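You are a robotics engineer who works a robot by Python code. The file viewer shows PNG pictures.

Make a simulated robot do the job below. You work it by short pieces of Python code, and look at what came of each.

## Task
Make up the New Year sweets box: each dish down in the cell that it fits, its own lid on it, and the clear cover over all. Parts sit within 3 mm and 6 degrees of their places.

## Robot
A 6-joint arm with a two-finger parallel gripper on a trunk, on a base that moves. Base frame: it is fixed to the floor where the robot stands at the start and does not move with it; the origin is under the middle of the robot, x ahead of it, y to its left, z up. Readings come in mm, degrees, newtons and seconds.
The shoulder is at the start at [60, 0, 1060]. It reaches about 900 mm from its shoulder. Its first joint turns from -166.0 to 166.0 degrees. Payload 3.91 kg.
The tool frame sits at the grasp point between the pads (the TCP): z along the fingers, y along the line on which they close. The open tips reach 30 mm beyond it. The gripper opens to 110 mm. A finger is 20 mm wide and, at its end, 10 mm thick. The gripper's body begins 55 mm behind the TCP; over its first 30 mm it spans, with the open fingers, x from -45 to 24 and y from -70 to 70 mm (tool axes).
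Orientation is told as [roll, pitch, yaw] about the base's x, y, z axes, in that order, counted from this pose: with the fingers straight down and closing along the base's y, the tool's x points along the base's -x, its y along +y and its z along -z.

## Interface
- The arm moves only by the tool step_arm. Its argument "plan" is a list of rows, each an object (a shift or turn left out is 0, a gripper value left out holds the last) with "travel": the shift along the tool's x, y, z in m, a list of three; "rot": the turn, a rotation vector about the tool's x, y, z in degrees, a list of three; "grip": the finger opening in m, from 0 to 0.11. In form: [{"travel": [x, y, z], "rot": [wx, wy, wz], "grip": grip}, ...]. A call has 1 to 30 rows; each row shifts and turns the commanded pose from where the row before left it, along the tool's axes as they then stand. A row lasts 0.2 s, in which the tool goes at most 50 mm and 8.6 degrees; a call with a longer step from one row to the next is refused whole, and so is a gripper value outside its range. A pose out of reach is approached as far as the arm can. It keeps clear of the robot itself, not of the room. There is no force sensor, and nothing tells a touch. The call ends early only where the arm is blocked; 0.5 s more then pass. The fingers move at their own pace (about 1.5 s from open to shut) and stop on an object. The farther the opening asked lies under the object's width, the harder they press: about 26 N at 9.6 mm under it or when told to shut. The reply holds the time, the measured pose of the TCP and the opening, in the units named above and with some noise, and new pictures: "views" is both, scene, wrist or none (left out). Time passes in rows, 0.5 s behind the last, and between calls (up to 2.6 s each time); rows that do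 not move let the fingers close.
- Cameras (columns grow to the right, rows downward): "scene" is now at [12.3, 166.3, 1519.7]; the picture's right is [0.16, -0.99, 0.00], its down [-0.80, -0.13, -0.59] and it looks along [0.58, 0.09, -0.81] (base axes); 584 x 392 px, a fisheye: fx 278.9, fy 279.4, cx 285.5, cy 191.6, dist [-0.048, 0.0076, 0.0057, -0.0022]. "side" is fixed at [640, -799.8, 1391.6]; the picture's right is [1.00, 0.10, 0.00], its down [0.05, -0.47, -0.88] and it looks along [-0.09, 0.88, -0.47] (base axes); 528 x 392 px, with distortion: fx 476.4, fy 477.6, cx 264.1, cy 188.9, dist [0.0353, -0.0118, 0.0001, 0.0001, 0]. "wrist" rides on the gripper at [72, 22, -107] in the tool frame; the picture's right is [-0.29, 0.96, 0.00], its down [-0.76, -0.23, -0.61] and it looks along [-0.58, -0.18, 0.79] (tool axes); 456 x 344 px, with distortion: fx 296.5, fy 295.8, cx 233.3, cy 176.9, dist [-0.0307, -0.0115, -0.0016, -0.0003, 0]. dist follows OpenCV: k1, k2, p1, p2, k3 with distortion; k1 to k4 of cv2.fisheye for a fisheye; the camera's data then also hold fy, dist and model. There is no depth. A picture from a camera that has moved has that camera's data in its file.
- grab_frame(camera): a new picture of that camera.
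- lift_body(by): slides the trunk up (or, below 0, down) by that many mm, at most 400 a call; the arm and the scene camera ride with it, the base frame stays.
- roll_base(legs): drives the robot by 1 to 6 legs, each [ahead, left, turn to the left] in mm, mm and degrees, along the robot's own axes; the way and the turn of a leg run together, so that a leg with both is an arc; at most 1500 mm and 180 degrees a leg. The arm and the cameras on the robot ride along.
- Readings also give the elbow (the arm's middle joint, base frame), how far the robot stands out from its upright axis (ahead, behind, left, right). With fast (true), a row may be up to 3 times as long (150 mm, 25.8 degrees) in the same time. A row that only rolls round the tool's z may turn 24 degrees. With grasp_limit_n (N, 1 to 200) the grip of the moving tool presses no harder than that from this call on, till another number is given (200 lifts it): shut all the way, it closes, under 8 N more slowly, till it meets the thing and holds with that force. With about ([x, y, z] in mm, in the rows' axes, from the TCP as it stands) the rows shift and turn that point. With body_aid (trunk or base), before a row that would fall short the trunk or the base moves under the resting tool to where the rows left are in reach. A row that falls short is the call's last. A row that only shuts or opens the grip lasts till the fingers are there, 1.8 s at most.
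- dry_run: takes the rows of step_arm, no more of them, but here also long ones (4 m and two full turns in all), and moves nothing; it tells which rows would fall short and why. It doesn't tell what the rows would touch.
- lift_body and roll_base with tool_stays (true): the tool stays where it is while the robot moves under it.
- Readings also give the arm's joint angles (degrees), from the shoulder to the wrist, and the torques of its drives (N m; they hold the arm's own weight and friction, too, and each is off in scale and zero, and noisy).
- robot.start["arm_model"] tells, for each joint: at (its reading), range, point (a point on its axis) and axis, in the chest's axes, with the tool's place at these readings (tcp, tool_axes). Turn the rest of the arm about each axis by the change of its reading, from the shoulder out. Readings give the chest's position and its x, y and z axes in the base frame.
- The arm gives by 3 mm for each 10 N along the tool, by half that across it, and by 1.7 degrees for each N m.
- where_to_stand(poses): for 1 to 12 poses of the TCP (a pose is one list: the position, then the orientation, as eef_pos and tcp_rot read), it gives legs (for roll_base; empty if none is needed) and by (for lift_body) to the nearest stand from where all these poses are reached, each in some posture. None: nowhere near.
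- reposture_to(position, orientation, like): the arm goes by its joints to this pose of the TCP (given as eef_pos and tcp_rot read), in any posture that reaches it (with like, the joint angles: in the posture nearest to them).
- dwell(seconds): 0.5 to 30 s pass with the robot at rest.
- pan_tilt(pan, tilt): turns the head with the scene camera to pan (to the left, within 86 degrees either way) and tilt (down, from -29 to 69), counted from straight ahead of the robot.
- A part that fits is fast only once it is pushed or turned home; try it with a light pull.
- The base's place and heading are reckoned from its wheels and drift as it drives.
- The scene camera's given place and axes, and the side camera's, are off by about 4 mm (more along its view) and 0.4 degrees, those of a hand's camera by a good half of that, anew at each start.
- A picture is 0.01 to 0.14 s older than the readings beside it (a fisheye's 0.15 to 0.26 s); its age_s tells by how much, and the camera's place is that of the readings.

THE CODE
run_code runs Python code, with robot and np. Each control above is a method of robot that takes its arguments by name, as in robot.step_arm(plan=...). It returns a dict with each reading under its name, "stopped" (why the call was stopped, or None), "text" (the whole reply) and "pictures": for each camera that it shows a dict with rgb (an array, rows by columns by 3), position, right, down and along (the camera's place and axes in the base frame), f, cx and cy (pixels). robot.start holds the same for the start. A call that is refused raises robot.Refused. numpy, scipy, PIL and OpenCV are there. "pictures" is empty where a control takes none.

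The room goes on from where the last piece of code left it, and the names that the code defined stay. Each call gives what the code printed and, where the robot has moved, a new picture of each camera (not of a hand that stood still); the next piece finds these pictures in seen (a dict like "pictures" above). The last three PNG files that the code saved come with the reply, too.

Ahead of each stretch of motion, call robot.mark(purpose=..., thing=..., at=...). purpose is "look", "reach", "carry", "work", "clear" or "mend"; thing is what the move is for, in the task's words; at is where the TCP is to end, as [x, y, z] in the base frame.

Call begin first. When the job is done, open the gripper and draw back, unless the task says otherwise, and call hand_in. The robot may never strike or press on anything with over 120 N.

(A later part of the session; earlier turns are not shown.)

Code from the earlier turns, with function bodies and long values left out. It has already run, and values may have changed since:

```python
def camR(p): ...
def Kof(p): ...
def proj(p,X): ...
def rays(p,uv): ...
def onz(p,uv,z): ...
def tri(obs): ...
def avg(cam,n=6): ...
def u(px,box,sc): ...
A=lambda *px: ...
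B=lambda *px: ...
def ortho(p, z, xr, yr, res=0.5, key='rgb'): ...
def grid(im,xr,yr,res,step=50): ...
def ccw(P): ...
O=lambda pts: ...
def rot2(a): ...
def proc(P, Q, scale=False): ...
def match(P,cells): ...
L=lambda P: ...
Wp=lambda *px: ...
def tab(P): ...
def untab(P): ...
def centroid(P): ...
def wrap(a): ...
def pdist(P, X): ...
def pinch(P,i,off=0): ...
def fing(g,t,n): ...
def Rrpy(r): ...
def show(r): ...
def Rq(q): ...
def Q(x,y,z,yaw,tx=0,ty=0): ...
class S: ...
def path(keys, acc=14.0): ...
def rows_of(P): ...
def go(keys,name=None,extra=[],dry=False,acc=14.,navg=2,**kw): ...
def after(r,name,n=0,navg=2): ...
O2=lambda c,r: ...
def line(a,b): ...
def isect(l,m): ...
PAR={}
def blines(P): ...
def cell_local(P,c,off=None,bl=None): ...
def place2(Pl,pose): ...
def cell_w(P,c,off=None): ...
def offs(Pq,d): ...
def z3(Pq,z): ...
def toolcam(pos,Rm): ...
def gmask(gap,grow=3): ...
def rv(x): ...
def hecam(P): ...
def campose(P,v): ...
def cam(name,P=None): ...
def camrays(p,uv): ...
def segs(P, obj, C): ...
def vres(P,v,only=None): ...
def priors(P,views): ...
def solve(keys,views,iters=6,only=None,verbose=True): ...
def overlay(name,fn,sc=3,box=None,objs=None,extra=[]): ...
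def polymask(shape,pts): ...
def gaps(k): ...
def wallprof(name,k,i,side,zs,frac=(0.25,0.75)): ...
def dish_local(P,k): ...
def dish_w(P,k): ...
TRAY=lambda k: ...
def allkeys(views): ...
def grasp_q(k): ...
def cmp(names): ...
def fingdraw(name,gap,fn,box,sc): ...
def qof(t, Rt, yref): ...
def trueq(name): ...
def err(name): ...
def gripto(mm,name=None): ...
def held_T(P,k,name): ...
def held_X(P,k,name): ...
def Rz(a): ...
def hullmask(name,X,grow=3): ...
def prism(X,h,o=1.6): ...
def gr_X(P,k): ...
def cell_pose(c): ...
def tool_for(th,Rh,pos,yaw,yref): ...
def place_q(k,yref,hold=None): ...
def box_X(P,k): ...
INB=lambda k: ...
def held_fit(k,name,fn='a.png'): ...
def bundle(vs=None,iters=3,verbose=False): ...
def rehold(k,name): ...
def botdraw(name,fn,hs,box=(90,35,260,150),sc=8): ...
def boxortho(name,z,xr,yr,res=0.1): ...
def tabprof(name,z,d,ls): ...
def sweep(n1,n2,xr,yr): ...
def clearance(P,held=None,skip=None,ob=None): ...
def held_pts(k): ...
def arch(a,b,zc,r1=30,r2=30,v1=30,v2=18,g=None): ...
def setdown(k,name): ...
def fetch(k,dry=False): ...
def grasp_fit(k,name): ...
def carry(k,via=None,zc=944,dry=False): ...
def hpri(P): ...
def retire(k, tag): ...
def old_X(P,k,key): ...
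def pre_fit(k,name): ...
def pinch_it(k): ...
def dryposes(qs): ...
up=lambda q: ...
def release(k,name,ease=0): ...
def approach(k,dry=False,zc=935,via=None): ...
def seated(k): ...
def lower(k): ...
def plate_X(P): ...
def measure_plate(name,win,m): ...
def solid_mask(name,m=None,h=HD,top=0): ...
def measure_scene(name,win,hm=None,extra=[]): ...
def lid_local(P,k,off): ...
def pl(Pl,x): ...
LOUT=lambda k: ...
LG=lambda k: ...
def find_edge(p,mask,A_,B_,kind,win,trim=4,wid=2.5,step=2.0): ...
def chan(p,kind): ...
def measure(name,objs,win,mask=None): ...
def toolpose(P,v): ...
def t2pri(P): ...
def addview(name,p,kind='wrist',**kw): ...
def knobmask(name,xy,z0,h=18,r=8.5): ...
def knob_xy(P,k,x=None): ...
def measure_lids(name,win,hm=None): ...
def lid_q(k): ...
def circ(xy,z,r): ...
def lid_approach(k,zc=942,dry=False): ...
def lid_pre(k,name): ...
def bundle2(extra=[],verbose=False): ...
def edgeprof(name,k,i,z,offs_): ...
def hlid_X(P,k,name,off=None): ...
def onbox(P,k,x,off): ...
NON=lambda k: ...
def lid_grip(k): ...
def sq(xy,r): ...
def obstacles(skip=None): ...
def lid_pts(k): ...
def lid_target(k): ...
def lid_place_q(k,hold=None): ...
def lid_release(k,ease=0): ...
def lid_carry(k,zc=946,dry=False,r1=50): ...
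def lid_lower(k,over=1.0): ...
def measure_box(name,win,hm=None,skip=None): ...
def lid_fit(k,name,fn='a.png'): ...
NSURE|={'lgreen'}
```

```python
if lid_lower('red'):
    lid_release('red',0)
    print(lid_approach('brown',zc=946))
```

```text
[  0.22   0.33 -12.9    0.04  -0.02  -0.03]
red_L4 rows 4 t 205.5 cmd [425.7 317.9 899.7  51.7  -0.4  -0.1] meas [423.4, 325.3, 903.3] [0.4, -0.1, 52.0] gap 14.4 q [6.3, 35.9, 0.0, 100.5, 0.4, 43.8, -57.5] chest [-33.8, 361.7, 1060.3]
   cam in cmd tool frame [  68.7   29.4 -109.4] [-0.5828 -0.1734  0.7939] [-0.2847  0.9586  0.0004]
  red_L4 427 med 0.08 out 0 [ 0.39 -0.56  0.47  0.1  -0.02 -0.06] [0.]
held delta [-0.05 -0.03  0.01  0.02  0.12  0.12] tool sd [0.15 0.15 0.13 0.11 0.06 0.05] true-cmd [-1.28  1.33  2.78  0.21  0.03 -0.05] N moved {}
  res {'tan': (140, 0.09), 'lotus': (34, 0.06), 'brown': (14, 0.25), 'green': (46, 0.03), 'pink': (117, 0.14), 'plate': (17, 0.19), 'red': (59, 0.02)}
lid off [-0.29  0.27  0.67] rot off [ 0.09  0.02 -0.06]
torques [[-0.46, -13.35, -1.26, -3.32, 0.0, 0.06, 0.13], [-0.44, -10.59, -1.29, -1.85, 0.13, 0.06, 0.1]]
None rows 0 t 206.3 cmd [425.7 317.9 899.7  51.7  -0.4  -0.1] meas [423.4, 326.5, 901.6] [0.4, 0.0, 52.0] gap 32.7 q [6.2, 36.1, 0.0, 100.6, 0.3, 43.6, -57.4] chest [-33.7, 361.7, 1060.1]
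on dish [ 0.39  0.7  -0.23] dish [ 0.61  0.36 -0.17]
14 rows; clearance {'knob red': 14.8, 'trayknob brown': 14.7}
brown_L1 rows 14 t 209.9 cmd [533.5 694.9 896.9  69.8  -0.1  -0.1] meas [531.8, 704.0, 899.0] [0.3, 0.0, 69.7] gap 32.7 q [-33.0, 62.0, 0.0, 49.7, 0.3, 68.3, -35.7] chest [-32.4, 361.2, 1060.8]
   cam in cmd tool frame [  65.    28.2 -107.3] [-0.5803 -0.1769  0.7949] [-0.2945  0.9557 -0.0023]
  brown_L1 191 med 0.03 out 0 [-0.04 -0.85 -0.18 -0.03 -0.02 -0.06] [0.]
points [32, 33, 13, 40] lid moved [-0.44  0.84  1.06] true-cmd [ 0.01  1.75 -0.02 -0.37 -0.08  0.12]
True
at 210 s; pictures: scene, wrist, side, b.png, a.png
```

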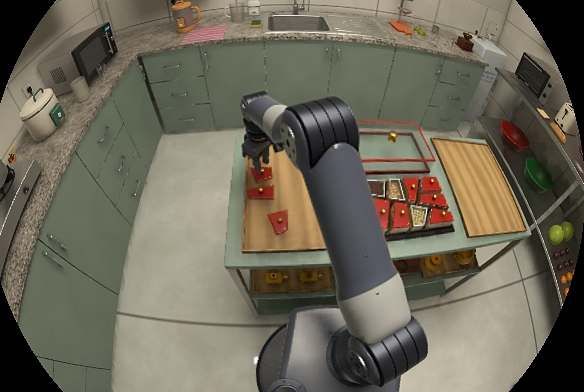

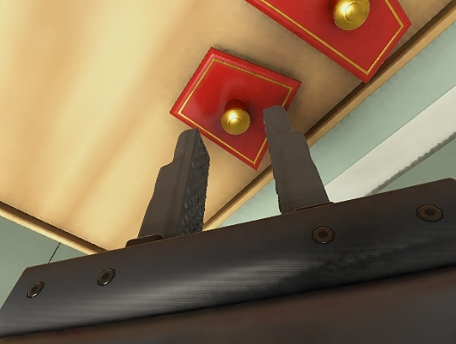

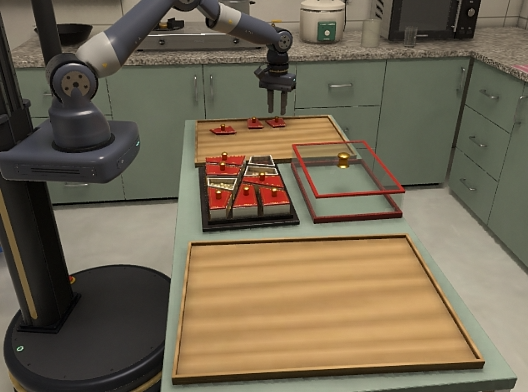

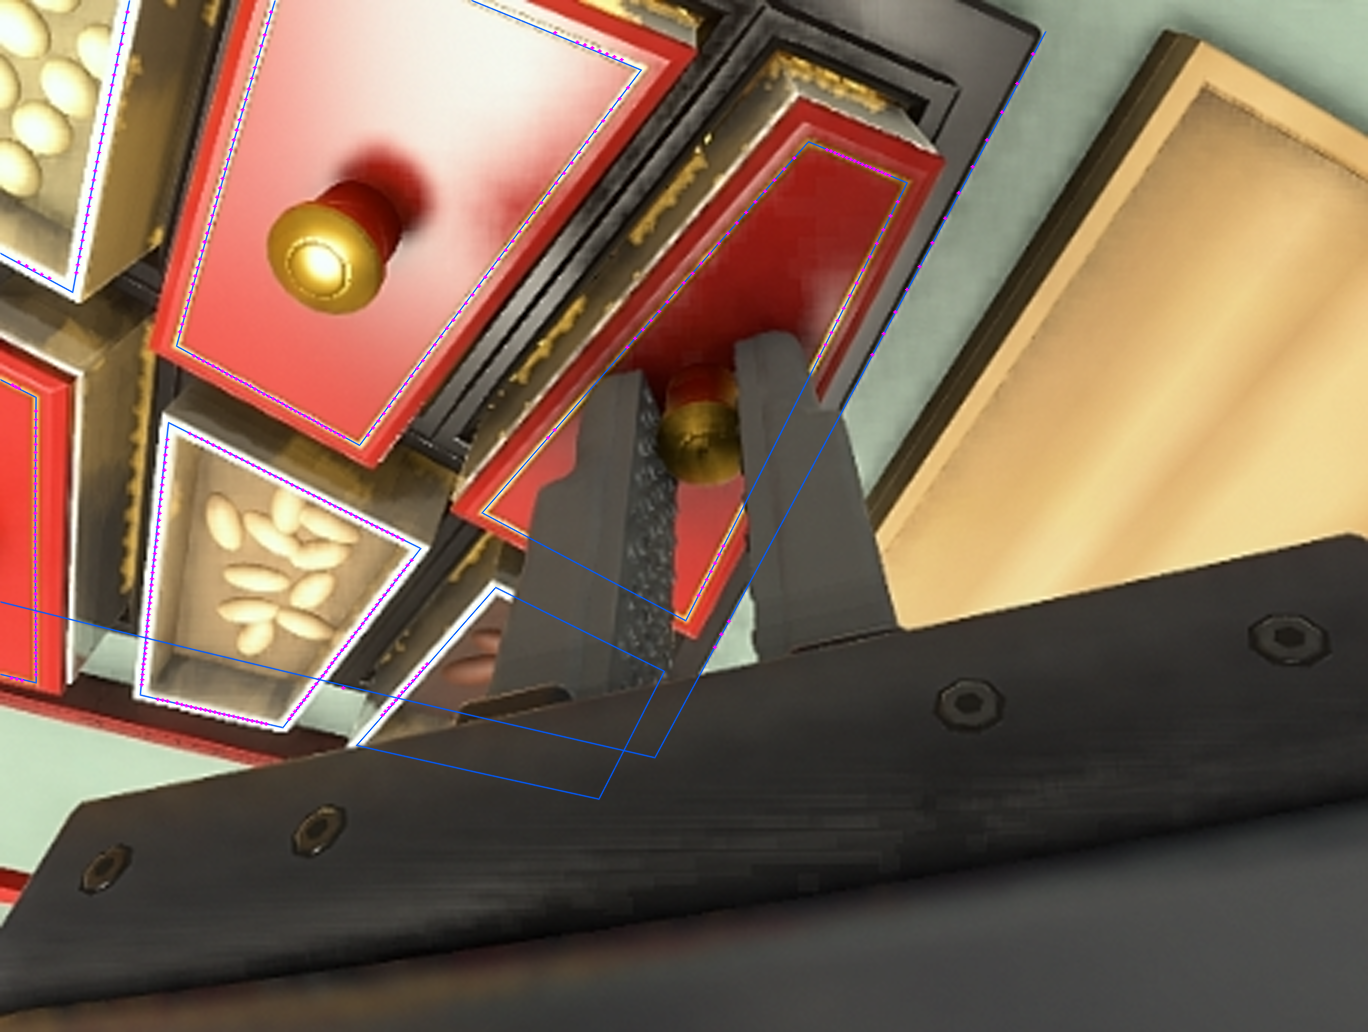

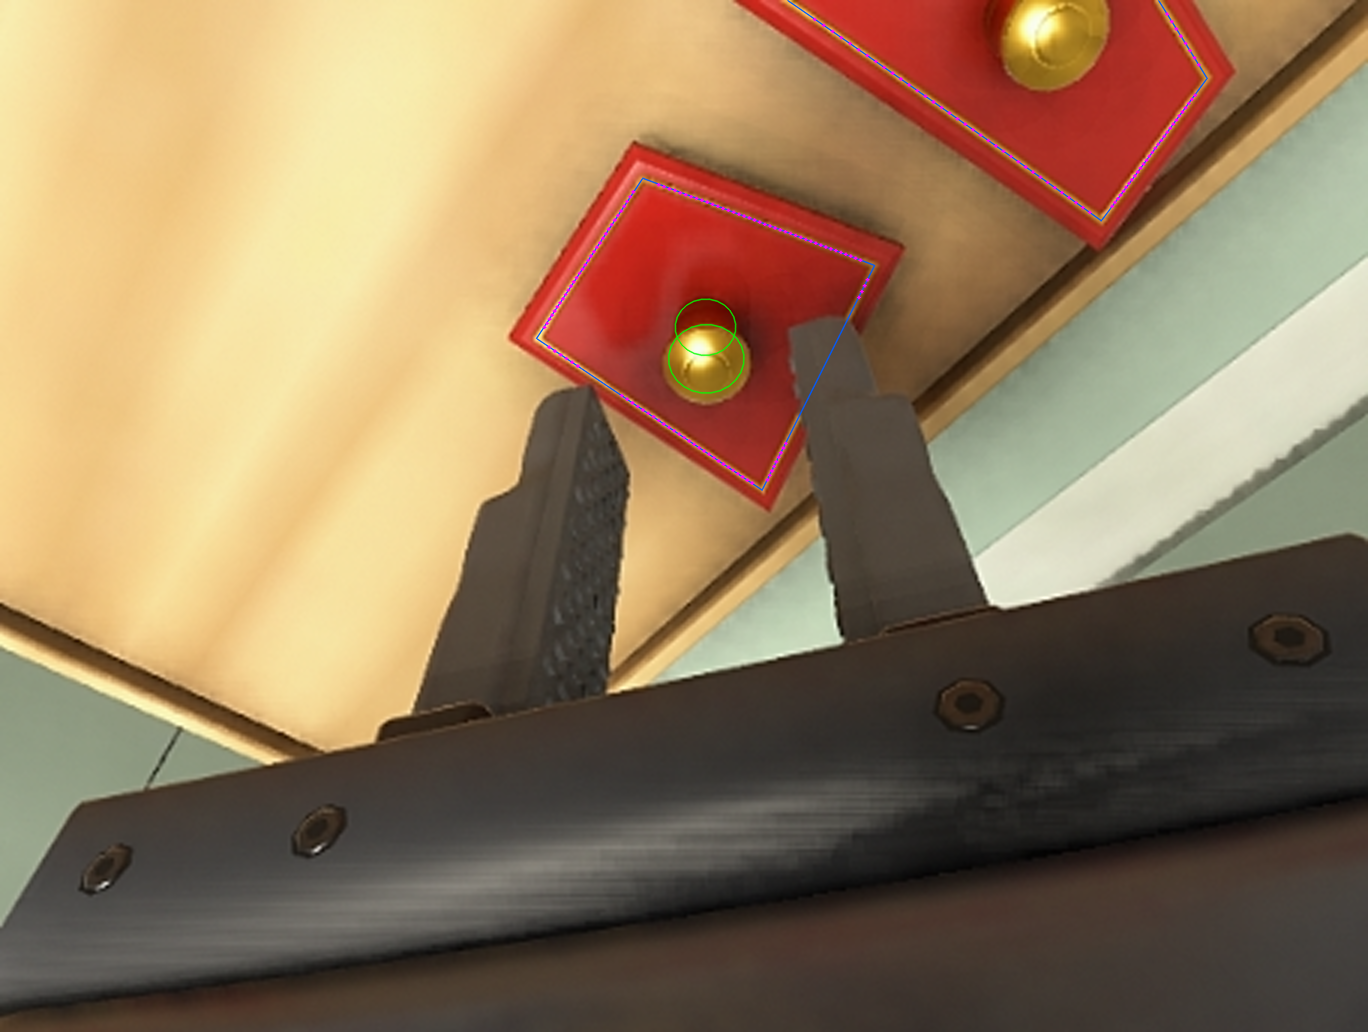

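```python
import time
print([k for k in PAR.keys() if not k.startswith(('v_','cam'))][:200])
for k in PAR:
    if isinstance(k,str) and ('brown' in k or 'tan' in k or 'lotus' in k) and len(np.atleast_1d(PAR[k]))<14: print(k,np.round(PAR[k],2))
import inspect
print(NSURE)
```

```text
['box', 'half', 'zf', 'hf', 'w', 'LM', 'LF1', 'LF2', 'LF3', 'LF4', 'LN1', 'LN2', 'LN3', 'LML', 'he', 'zr', 'Dtan', 'Dgreen', 'Dlotus', 'Dpink', 'Dbrown', 'Dlgreen', 'Dorange', 'Dyellow', 'Dred', 'vbox1', 'bbox1', 'vtan_a', 'btan_a', 'vside0', 'bside0', 'vsc1', 'bsc1', 'vsc0', 'bsc0', 'gapd', 'Ptan', 'Pgreen', 'Plotus', 'Ppink', 'Pbrown', 'Plgreen', 'Porange', 'Pyellow', 'Pred', 'vtan_b', 'btan_b', 'vtan_c', 'btan_c', 'Gtan', 'hd', 'vtan_d', 'btan_d', 'Htan_d', 'vtan_e', 'btan_e', 'Htan_e', 'vtan_f', 'btan_f', 'Htan_f', 'Btan', 'vgreen_c', 'bgreen_c', 'Ggreen', 'vgreen_e', 'bgreen_e', 'Hgreen_e', 'vgreen_f', 'bgreen_f', 'Hgreen_f', 'Bgreen', 'vlotus_c', 'blotus_c', 'Glotus', 'Olotus0', 'vlotus_b', 'blotus_b', 'vlotus_c2', 'blotus_c2', 'vlotus_e', 'blotus_e', 'Hlotus_e', 'vlotus_f', 'blotus_f', 'Hlotus_f', 'Blotus', 'vbrown_b', 'bbrown_b', 'vbrown_c', 'bbrown_c', 'Gbrown', 'vbrown_e', 'bbrown_e', 'Hbrown_e', 'vbrown_f', 'bbrown_f', 'Hbrown_f', 'Bbrown', 'vpink_b', 'bpink_b', 'vpink_c', 'bpink_c', 'Gpink', 'vpink_e', 'bpink_e', 'Hpink_e', 'vpink_f', 'bpink_f', 'Hpink_f', 'Bpink', 'vorange_b', 'borange_b', 'vorange_c', 'borange_c', 'Gorange', 'vorange_e', 'borange_e', 'Horange_e', 'vorange_f', 'borange_f', 'Horange_f', 'Borange', 'vlgreen_b', 'blgreen_b', 'vlgreen_c', 'blgreen_c', 'Glgreen', 'vlgreen_e', 'blgreen_e', 'Hlgreen_e', 'vlgreen_f', 'blgreen_f', 'Hlgreen_f', 'Blgreen', 'vyellow_b', 'byellow_b', 'plate', 'vyellow_c', 'byellow_c', 'Gyellow', 'vyellow_e', 'byellow_e', 'Hyellow_e', 'vyellow_f',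 'byellow_f', 'Hyellow_f', 'Byellow', 'vred_b', 'bred_b', 'vred_c', 'bred_c', 'Gred', 'vred_e', 'bred_e', 'Hred_e', 'vred_f', 'bred_f', 'Hred_f', 'lid', 'Qorange', 'Qgreen', 'Qpink', 'Qbrown', 'Qtan', 'Qred', 'Qlgreen', 'Qlotus', 'Qyellow', 'Bred', 'vup', 'bup', 'T2', 'vst2', 'bst2', 'vsc3', 'bsc3', 'vside2', 'bside2', 'vyellow_L1', 'byellow_L1', 'zon', 'vyellow_L2', 'byellow_L2', 'gyellow', 'vyellow_L3', 'byellow_L3', 'Hyellow_L3', 'vyellow_L4', 'byellow_L4', 'Hyellow_L4', 'Nyellow', 'vlgreen_L1', 'blgreen_L1', 'vlgreen_L2', 'blgreen_L2', 'glgreen', 'vlgreen_L3', 'blgreen_L3', 'Hlgreen_L3', 'vlgreen_L4']
Dtan [496.66  -3.29 490.51 -54.28 572.43 -48.18 567.43 -15.49]
Dlotus [ 555.64 -160.39  584.72 -140.69  580.88  -78.01  526.91  -96.54]
Dbrown [769.59 -69.94 804.94 -42.61 766.42  12.4  727.66 -38.14]
vtan_a [-0.2   0.32  0.75 -0.    0.03 -0.06]
btan_a [-0.1]
Ptan [528.8  -30.35   8.45]
Plotus [ 567.63 -155.11  122.57]
Pbrown [766.9  -31.83 142.95]
vtan_b [ 1.01  0.65  0.54 -0.18 -0.   -0.08]
btan_b [0.]
vtan_c [ 0.09 -0.23 -1.51 -0.    0.01  0.02]
btan_c [0.02]
Gtan [528.84 -30.39   8.69]
vtan_d [ 0.44  0.13  0.46  0.04 -0.05  0.04]
btan_d [-0.05]
Htan_d [ 0.41  0.15  0.05  0.08 -0.13  0.18]
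vtan_e [ 0.    0.38  1.17 -0.01 -0.01 -0.07]
btan_e [-0.06]
Htan_e [ 0.51  0.06  0.04 -0.03 -0.12  0.38]
vtan_f [-0.35  0.05 -0.07 -0.    0.04  0.01]
btan_f [-0.02]
Htan_f [ 0.52  0.09 -0.11  0.16 -0.13  0.36]
Btan [-0.09 -0.41  0.11]
vlotus_c [0.33 0.72 0.38 0.01 0.07 0.07]
blotus_c [0.]
Glotus [ 568.95 -154.84  122.32]
Olotus0 [ 560.52 -115.95  124.14]
vlotus_b [ 0.1  -0.61  0.09 -0.08  0.04 -0.09]
blotus_b [0.]
vlotus_c2 [ 0.39 -1.06  0.24  0.01 -0.06 -0.12]
blotus_c2 [0.]
vlotus_e [-1.09  0.19 -0.09 -0.07 -0.01 -0.07]
blotus_e [-0.01]
Hlotus_e [ 0.29  0.13  0.11 -0.09  0.11 -0.03]
vlotus_f [ 0.9  -0.26  0.66 -0.01  0.05  0.13]
blotus_f [0.01]
Hlotus_f [ 0.28  0.12  0.04 -0.04  0.15 -0.01]
Blotus [ 0.33 -0.2  -0.23]
vbrown_b [-0.36 -0.3  -0.25  0.04 -0.04 -0.07]
bbrown_b [0.]
vbrown_c [-0.42  0.08  1.07  0.   -0.04 -0.05]
bbrown_c [0.]
Gbrown [766.98 -31.95 143.01]
vbrown_e [ 0.84  1.09  0.57  0.03 -0.03  0.1 ]
bbrown_e [-0.01]
Hbrown_e [ 0.22  0.05  0.02  0.27  0.05 -0.01]
vbrown_f [ 0.18 -0.68 -1.28  0.05 -0.14  0.02]
bbrown_f [-0.02]
Hbrown_f [ 0.22  0.04 -0.14  0.07 -0.1  -0.02]
Bbrown [ 0.54 -0.07 -0.22]
Qbrown [533.26 699.02 122.07]
Qtan [460.07 682.23 116.36]
Qlotus [370.38 610.11  42.93]
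vbrown_L1 [-0.04 -0.85 -0.18 -0.03 -0.02 -0.06]
bbrown_L1 [0.]
{'lgreen', 'yellow'}
at 210 s; pictures: none, as the robot has not moved
```

```python
if lid_grip('brown'):
    lid_carry('brown',zc=950,r1=45)
```

```text
brown_L2 rows 6 t 211.7 cmd [533.  695.2 870.1  70.2   0.   -0.1] meas [530.3, 702.8, 871.8] [0.1, 0.0, 70.2] gap 14.5 q [-33.1, 64.3, 0.0, 50.3, 0.0, 65.4, -36.1] chest [-32.4, 361.2, 1060.8]
   cam in cmd tool frame [  64.9   27.7 -107.7] [-0.5804 -0.1753  0.7952] [-0.2889  0.9574  0.0003]
  brown_L2 175 med 0.04 out 0 [ 0.05 -0.66 -0.68 -0.02 -0.03 -0.12] [0.]
lid moved [0.53 0.01 0.44] true-cmd [ 0.39  1.83 -0.12 -0.09  0.07  0.17] knob foot in tool [ 0.2 -0.2 35.1] points [35, 12, 4, 40] [-0.36, -21.38, -1.29, -5.05, 0.04, 0.02, 0.15]
19 rows; clearance {'brown': 5.0, 'red': 14.8, 'tan': 13.8}
brown_L3 rows 19 t 216.1 cmd [520.9 333.6 913.9 -38.5  -0.   -0. ] meas [516.7, 340.2, 916.4] [-0.3, -0.2, -38.5] gap 14.5 q [3.3, 44.5, 0.0, 80.9, -0.4, 54.6, 36.4] chest [-31.9, 361.1, 1060.1]
   cam in cmd tool frame [  80.4   24.6 -107.6] [-0.5829 -0.1818  0.7919] [-0.2905  0.9568  0.0059]
  brown_L3 392 med 0.05 out 0 [ 0.48 -0.1   0.12 -0.07 -0.09  0.05] [0.]
held delta [-0.03  0.    0.04 -0.01  0.05 -0.08] tool sd [0.19 0.26 0.26 0.09 0.11 0.07] true-cmd [-2.38  0.71  0.79 -0.03  0.43 -0.11] N moved {'pink': [0.2, 0.2, -0.1], 'red': [0.4, 0.2, -0.0]}
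  res {'tan': (47, 0.07), 'lotus': (74, 0.08), 'green': (23, 0.06), 'pink': (69, 0.05), 'red': (84, 0.06), 'plate': (4, 0.04), 'brown': (91, 0.04)}
lid off [-1.69 -1.04 12.55] rot off [-0.35  0.07 -0.15]
at 216 s; pictures: scene, wrist, side, b.png, a.png
```

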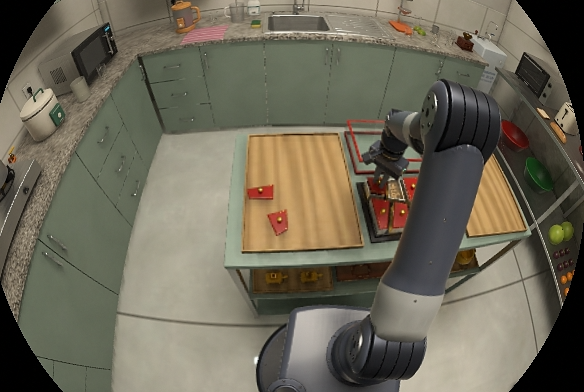

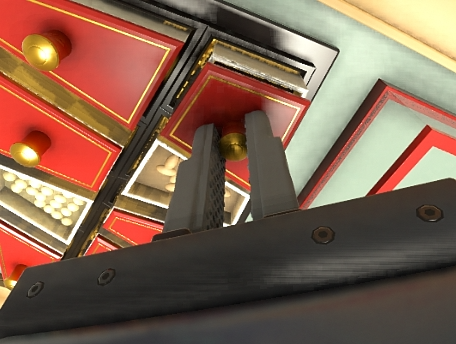

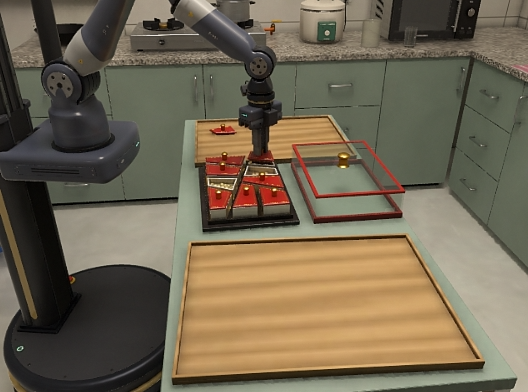

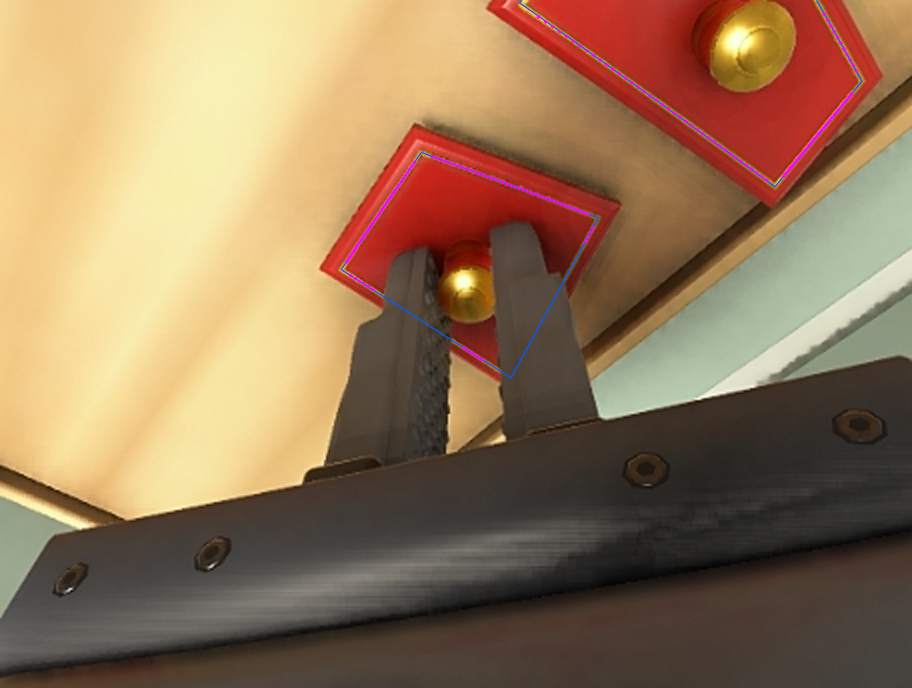

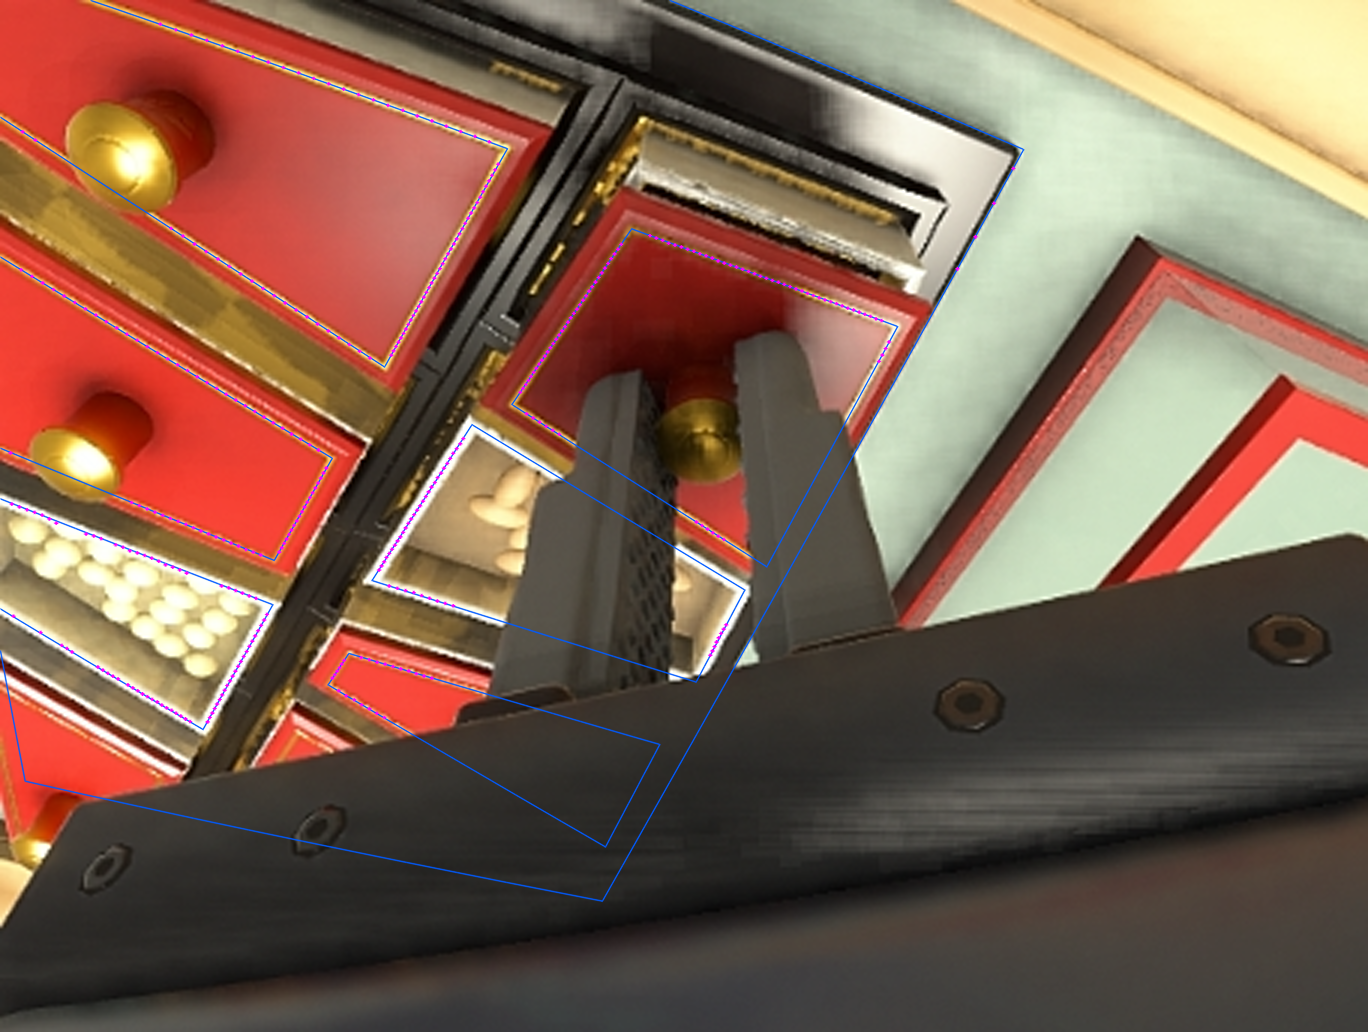

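```python
if lid_lower('brown'):
    lid_release('brown',0)
    print(lid_approach('tan',zc=946))
```

```text
[  1.64   0.82 -12.55   0.15  -0.32   0.16]
brown_L4 rows 4 t 217.2 cmd [522.5 334.4 900.3 -38.4  -0.3   0.1] meas [518.9, 341.2, 903.9] [0.3, 0.0, -38.4] gap 14.5 q [3.4, 46.0, 0.0, 80.9, 0.2, 53.0, 35.9] chest [-32.2, 361.0, 1060.2]
   cam in cmd tool frame [  79.7   25.3 -110.3] [-0.5826 -0.1798  0.7926] [-0.2921  0.9564  0.0023]
  brown_L4 364 med 0.05 out 0 [-0.24 -0.11 -0.92 -0.02 -0.07  0.02] [0.]
held delta [-0.01 -0.01  0.01  0.07  0.08 -0.13] tool sd [0.17 0.22 0.25 0.1  0.11 0.07] true-cmd [-1.99  1.    2.39 -0.15  0.19 -0.06] N moved {}
  res {'tan': (53, 0.08), 'lotus': (51, 0.1), 'green': (16, 0.05), 'pink': (64, 0.03), 'red': (85, 0.05), 'plate': (4, 0.07), 'brown': (91, 0.04)}
lid off [0.43 0.41 0.62] rot off [ 0.18 -0.04 -0.07]
torques [[-0.42, -16.77, -1.29, -4.12, 0.08, 0.01, 0.12], [-0.83, -15.73, -1.26, -3.52, 0.18, -0.19, 0.16]]
None rows 0 t 217.7 cmd [522.5 334.4 900.3 -38.4  -0.3   0.1] meas [519.6, 341.3, 901.7] [0.2, 0.0, -38.4] gap 31.3 q [3.4, 46.1, 0.0, 80.9, 0.2, 52.8, 35.9] chest [-31.9, 361.1, 1060.1]
on dish [ 1.06  0.22 -0.29] dish [ 0.54 -0.07 -0.22]
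13 rows; clearance {'knob brown': 14.8, 'trayknob tan': 15.0}
tan_L1 rows 13 t 220.8 cmd [458.9 683.9 896.9  24.8  -0.1  -0.1] meas [455.7, 688.3, 898.9] [0.0, -0.1, 24.8] gap 31.3 q [-36.4, 52.2, 0.0, 69.5, 0.0, 58.1, 12.5] chest [-33.5, 361.5, 1059.4]
   cam in cmd tool frame [  71.5   29.1 -107.5] [-0.5817 -0.1793  0.7934] [-0.2902  0.9569  0.0035]
  tan_L1 92 med 0.08 out 0 [-0.4  -0.33 -0.2  -0.01  0.01 -0.02] [0.]
points [23, 8, 21, 40] lid moved [0.53 0.43 0.26] true-cmd [ 0.67  0.22  0.35 -0.08  0.25  0.08]
True
at 221 s; pictures: scene, wrist, side, b.png, a.png
```

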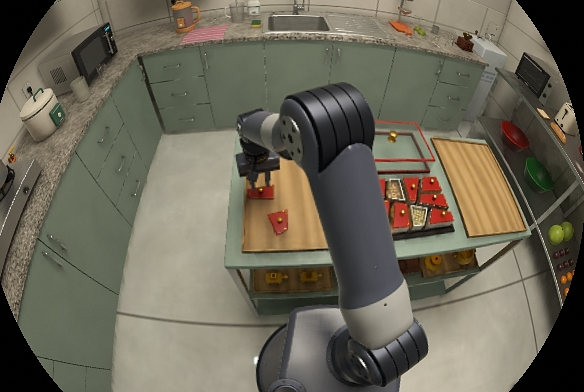

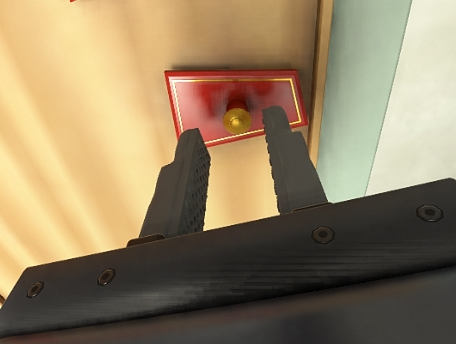

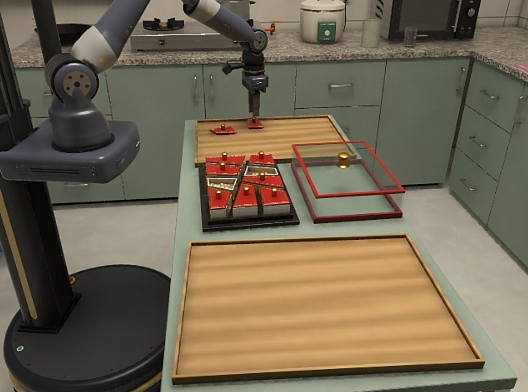

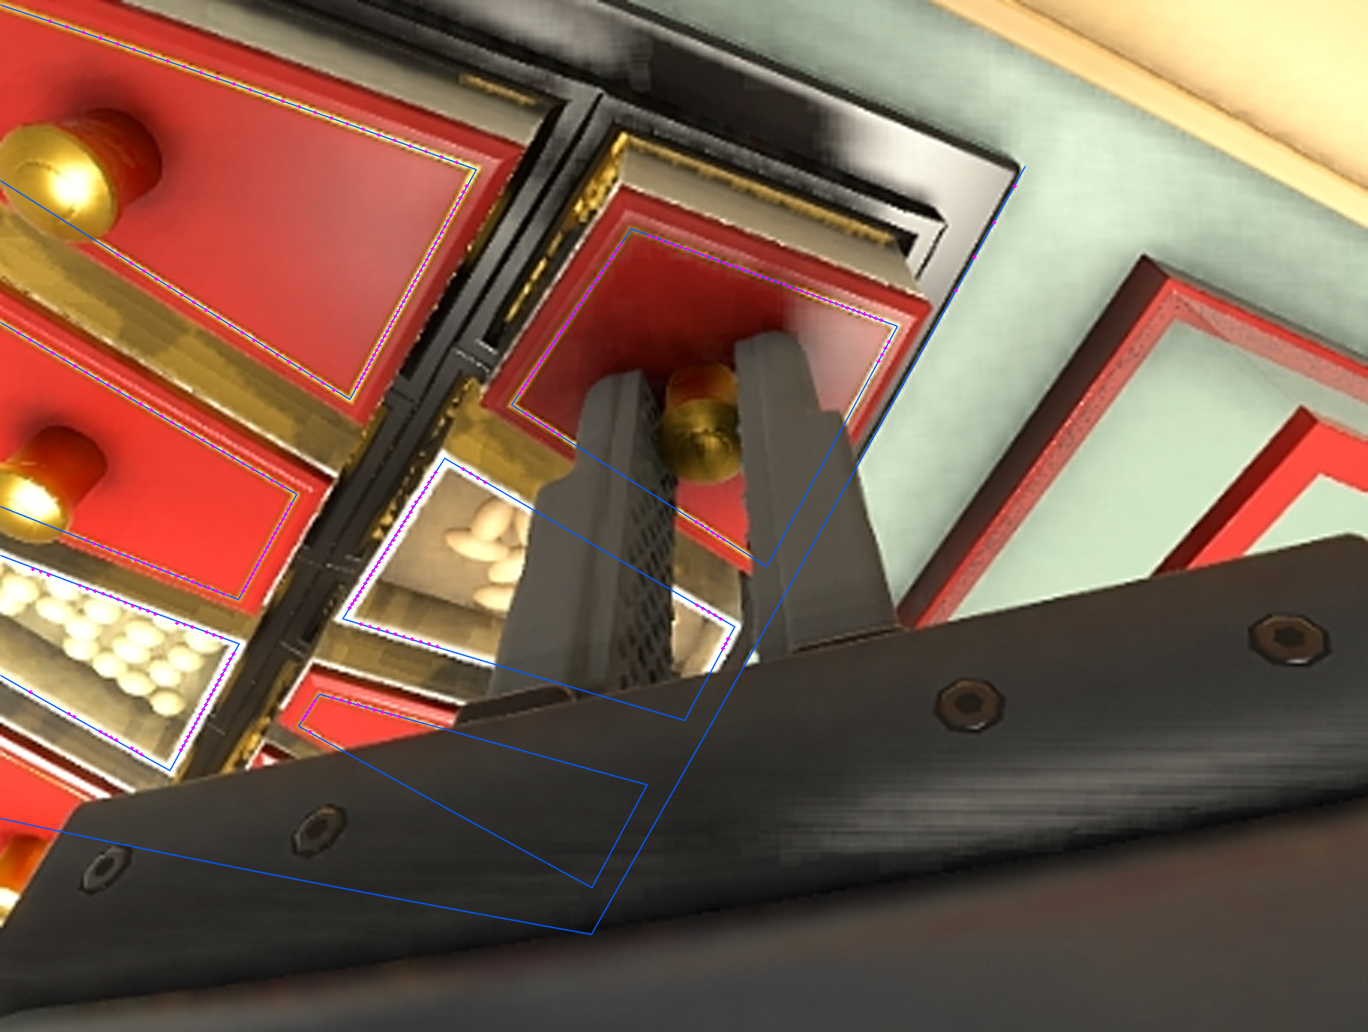

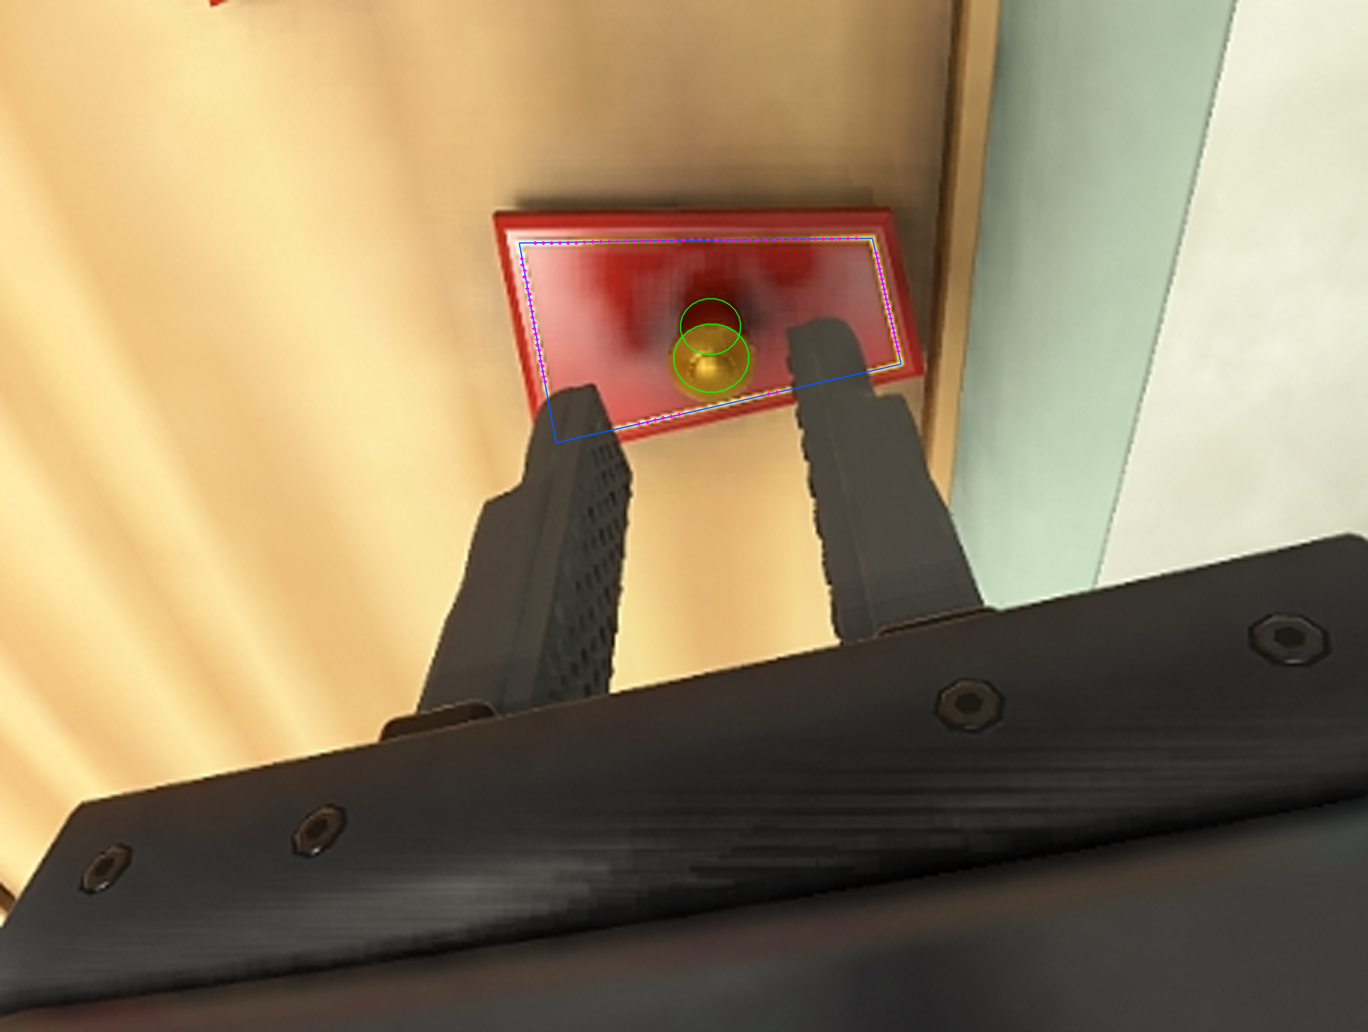

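```python
if lid_grip('tan'):
    lid_carry('tan',zc=950,r1=45)
```

```text
tan_L2 rows 6 t 222.7 cmd [458.8 684.8 869.8  25.   -0.2  -0.1] meas [454.6, 691.7, 869.4] [0.0, -0.1, 25.4] gap 14.6 q [-36.6, 55.0, 0.0, 69.8, 0.0, 55.1, 12.3] chest [-33.5, 361.5, 1059.4]
   cam in cmd tool frame [  73.4   29.8 -106.1] [-0.5828 -0.1765  0.7931] [-0.2835  0.959   0.005 ]
  tan_L2 88 med 0.04 out 0 [ 0.2  -0.03  0.47 -0.01 -0.    0.  ] [0.]
lid moved [-0.9   0.14 -0.07] true-cmd [-0.79  0.73 -0.37  0.35  0.35  0.07] knob foot in tool [-0.2 -0.2 34.6] points [25, 0, 23, 40] [-0.25, -18.92, -1.27, -4.3, 0.05, 0.07, 0.19]
19 rows; clearance {'brown': 16.0, 'knob brown': 18.7, 'red': 14.5, 'tan': 4.9, 'pink': 14.2, 'green': 12.4}
tan_L3 rows 19 t 227.3 cmd [527.7 269.2 913.4 -77.    0.   -0.1] meas [526.0, 276.0, 915.2] [0.0, -0.4, -76.9] gap 14.6 q [10.5, 46.3, 0.0, 77.5, -0.3, 56.0, 67.6] chest [-32.0, 360.4, 1060.2]
   cam in cmd tool frame [  80.    20.2 -107.9] [-0.5848 -0.1748  0.7921] [-0.2875  0.9578 -0.0008]
  tan_L3 454 med 0.05 out 0 [ 0.56  0.08 -0.15 -0.06 -0.11 -0.12] [0.]
held delta [ 0.02  0.01  0.04 -0.09 -0.06  0.02] tool sd [0.19 0.11 0.19 0.09 0.08 0.06] true-cmd [-0.48  1.32  0.8  -0.02 -0.01 -0.18] N moved {'pink': [0.1, -0.2, -0.0], 'red': [0.1, -0.2, -0.0], 'brown': [0.1, -0.5, 0.1]}
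  res {'tan': (84, 0.05), 'lotus': (66, 0.09), 'green': (7, 0.06), 'pink': (117, 0.06), 'red': (54, 0.03), 'brown': (69, 0.05), 'plate': (20, 0.11)}
lid off [ 0.34 -0.3  12.56] rot off [-0.29 -0.28 -0.24]
at 227 s; pictures: scene, wrist, side, b.png, a.png
```

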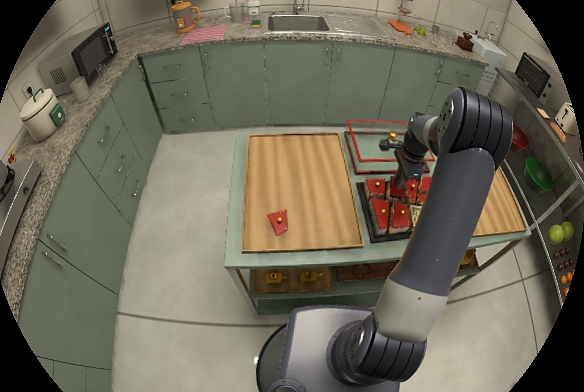

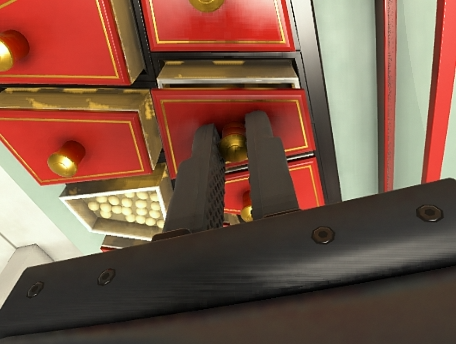

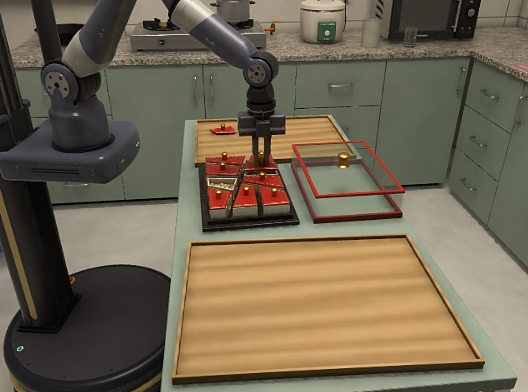

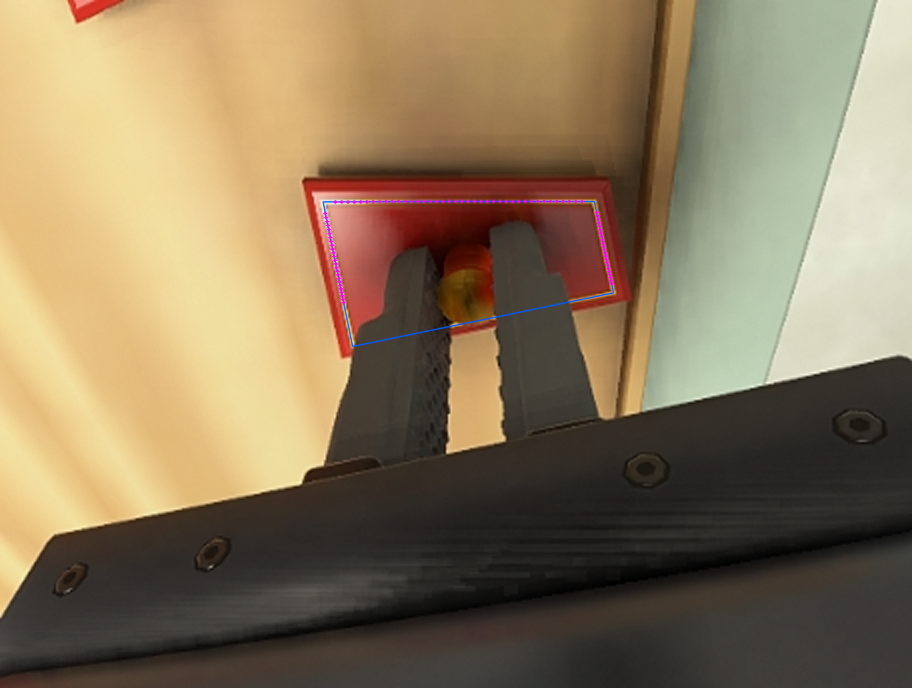

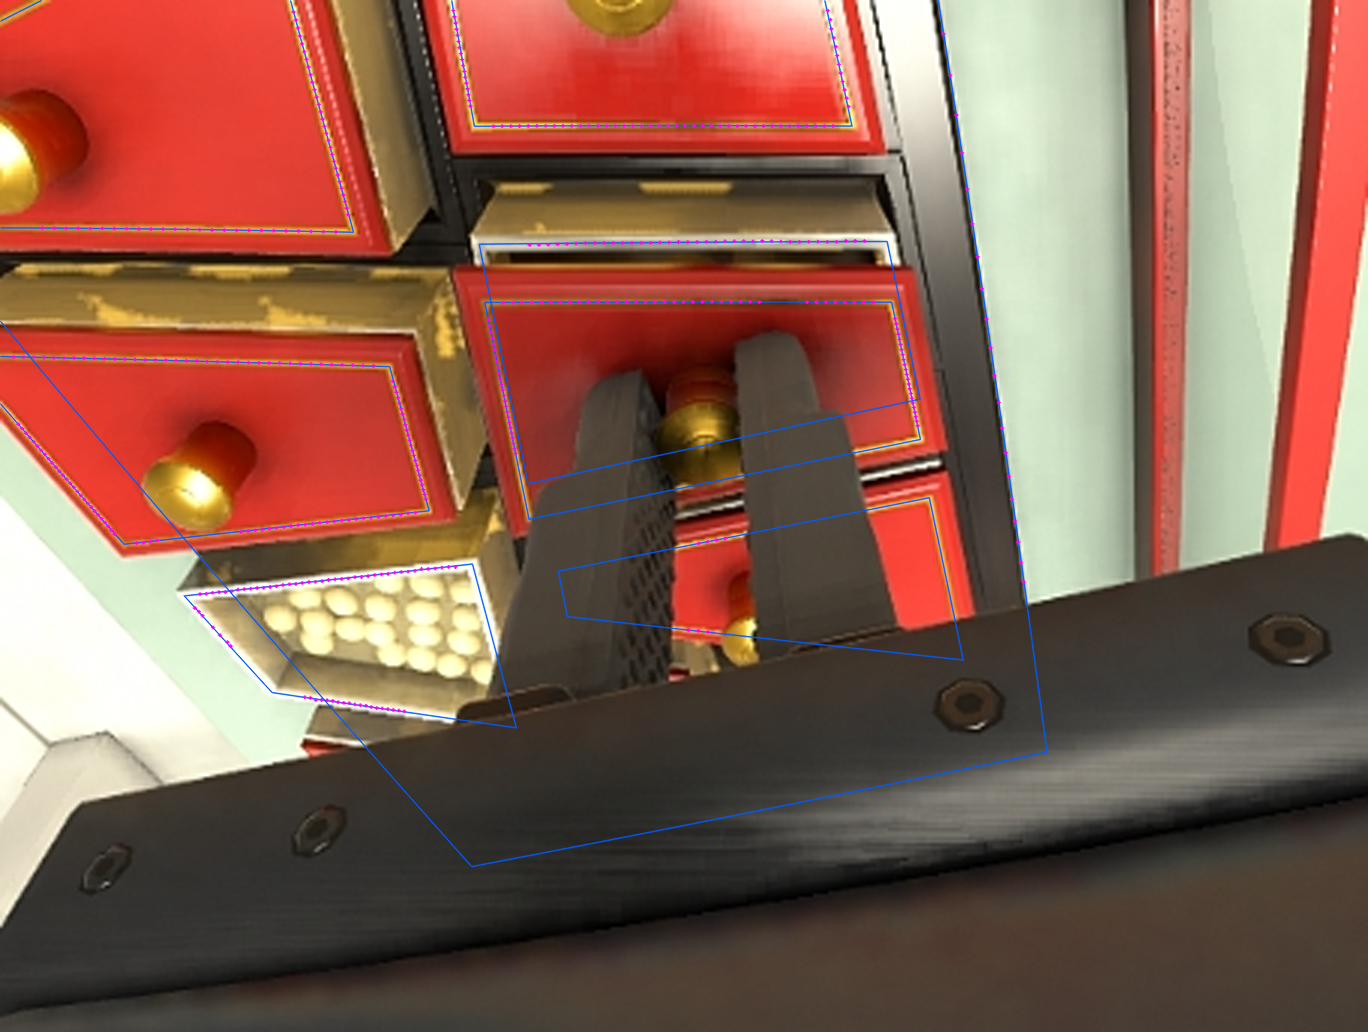

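```python
if lid_lower('tan'):
    lid_release('tan',0)
    print(lid_approach('lotus',zc=946))
```

```text
[ -0.18   0.14 -12.57   0.24   0.2    0.35]
tan_L4 rows 4 t 228.4 cmd [527.5 269.4 899.8 -76.8   0.2   0.2] meas [524.5, 275.6, 902.7] [-0.1, 0.2, -76.9] gap 14.6 q [10.7, 47.7, 0.0, 77.7, 0.2, 54.7, 67.1] chest [-32.1, 360.4, 1060.3]
   cam in cmd tool frame [  77.7   19.2 -108.9] [-0.5809 -0.1751  0.7949] [-0.2922  0.9563 -0.0029]
  tan_L4 391 med 0.05 out 0 [ 1.2   1.57  0.19 -0.05 -0.03 -0.07] [0.]
held delta [ 0.02  0.01  0.06 -0.07 -0.13  0.03] tool sd [0.18 0.2  0.17 0.11 0.09 0.09] true-cmd [-0.4   0.81  1.8  -0.25 -0.12  0.06] N moved {}
  res {'lotus': (52, 0.09), 'green': (4, 0.05), 'pink': (104, 0.05), 'red': (54, 0.03), 'brown': (71, 0.06), 'plate': (18, 0.14), 'tan': (88, 0.04)}
lid off [ 0.1  -0.35 -0.03] rot off [ 0.2  -0.05 -0.24]
torques [[-0.24, -17.68, -1.21, -4.38, 0.06, 0.08, 0.15], [-0.38, -15.37, -1.27, -3.61, -0.02, 0.08, 0.18]]
None rows 0 t 229.2 cmd [527.5 269.4 899.8 -76.8   0.2   0.2] meas [524.9, 276.0, 900.8] [-0.2, 0.2, -76.9] gap 31.5 q [10.7, 47.8, 0.0, 77.7, 0.2, 54.5, 67.1] chest [-32.0, 360.4, 1060.2]
on dish [-0.07 -0.78 -0.13] dish [-0.09 -0.41  0.11]
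13 rows; clearance {'knob tan': 15.8, 'trayknob lotus': 15.8}
lotus_L1 rows 13 t 232.3 cmd [368.3 607.5 896.9 -35.2  -0.1  -0.1] meas [363.6, 614.4, 899.3] [0.3, -0.2, -35.2] gap 31.5 q [-35.8, 38.6, 0.0, 96.3, 0.0, 44.7, 72.1] chest [-33.3, 361.6, 1059.8]
   cam in cmd tool frame [  80.    24.3 -108. ] [-0.5819 -0.1728  0.7948] [-0.2911  0.9566 -0.0051]
  lotus_L1 78 med 0.09 out 0 [ 0.32 -0.26 -0.17  0.01 -0.    0.  ] [0.]
points [24, 17, 0, 37] lid moved [-0.42  0.34 -0.05] true-cmd [-1.41  1.27  0.7  -0.11 -0.26  0.07]
True
at 232 s; pictures: scene, wrist, side, b.png, a.png
```

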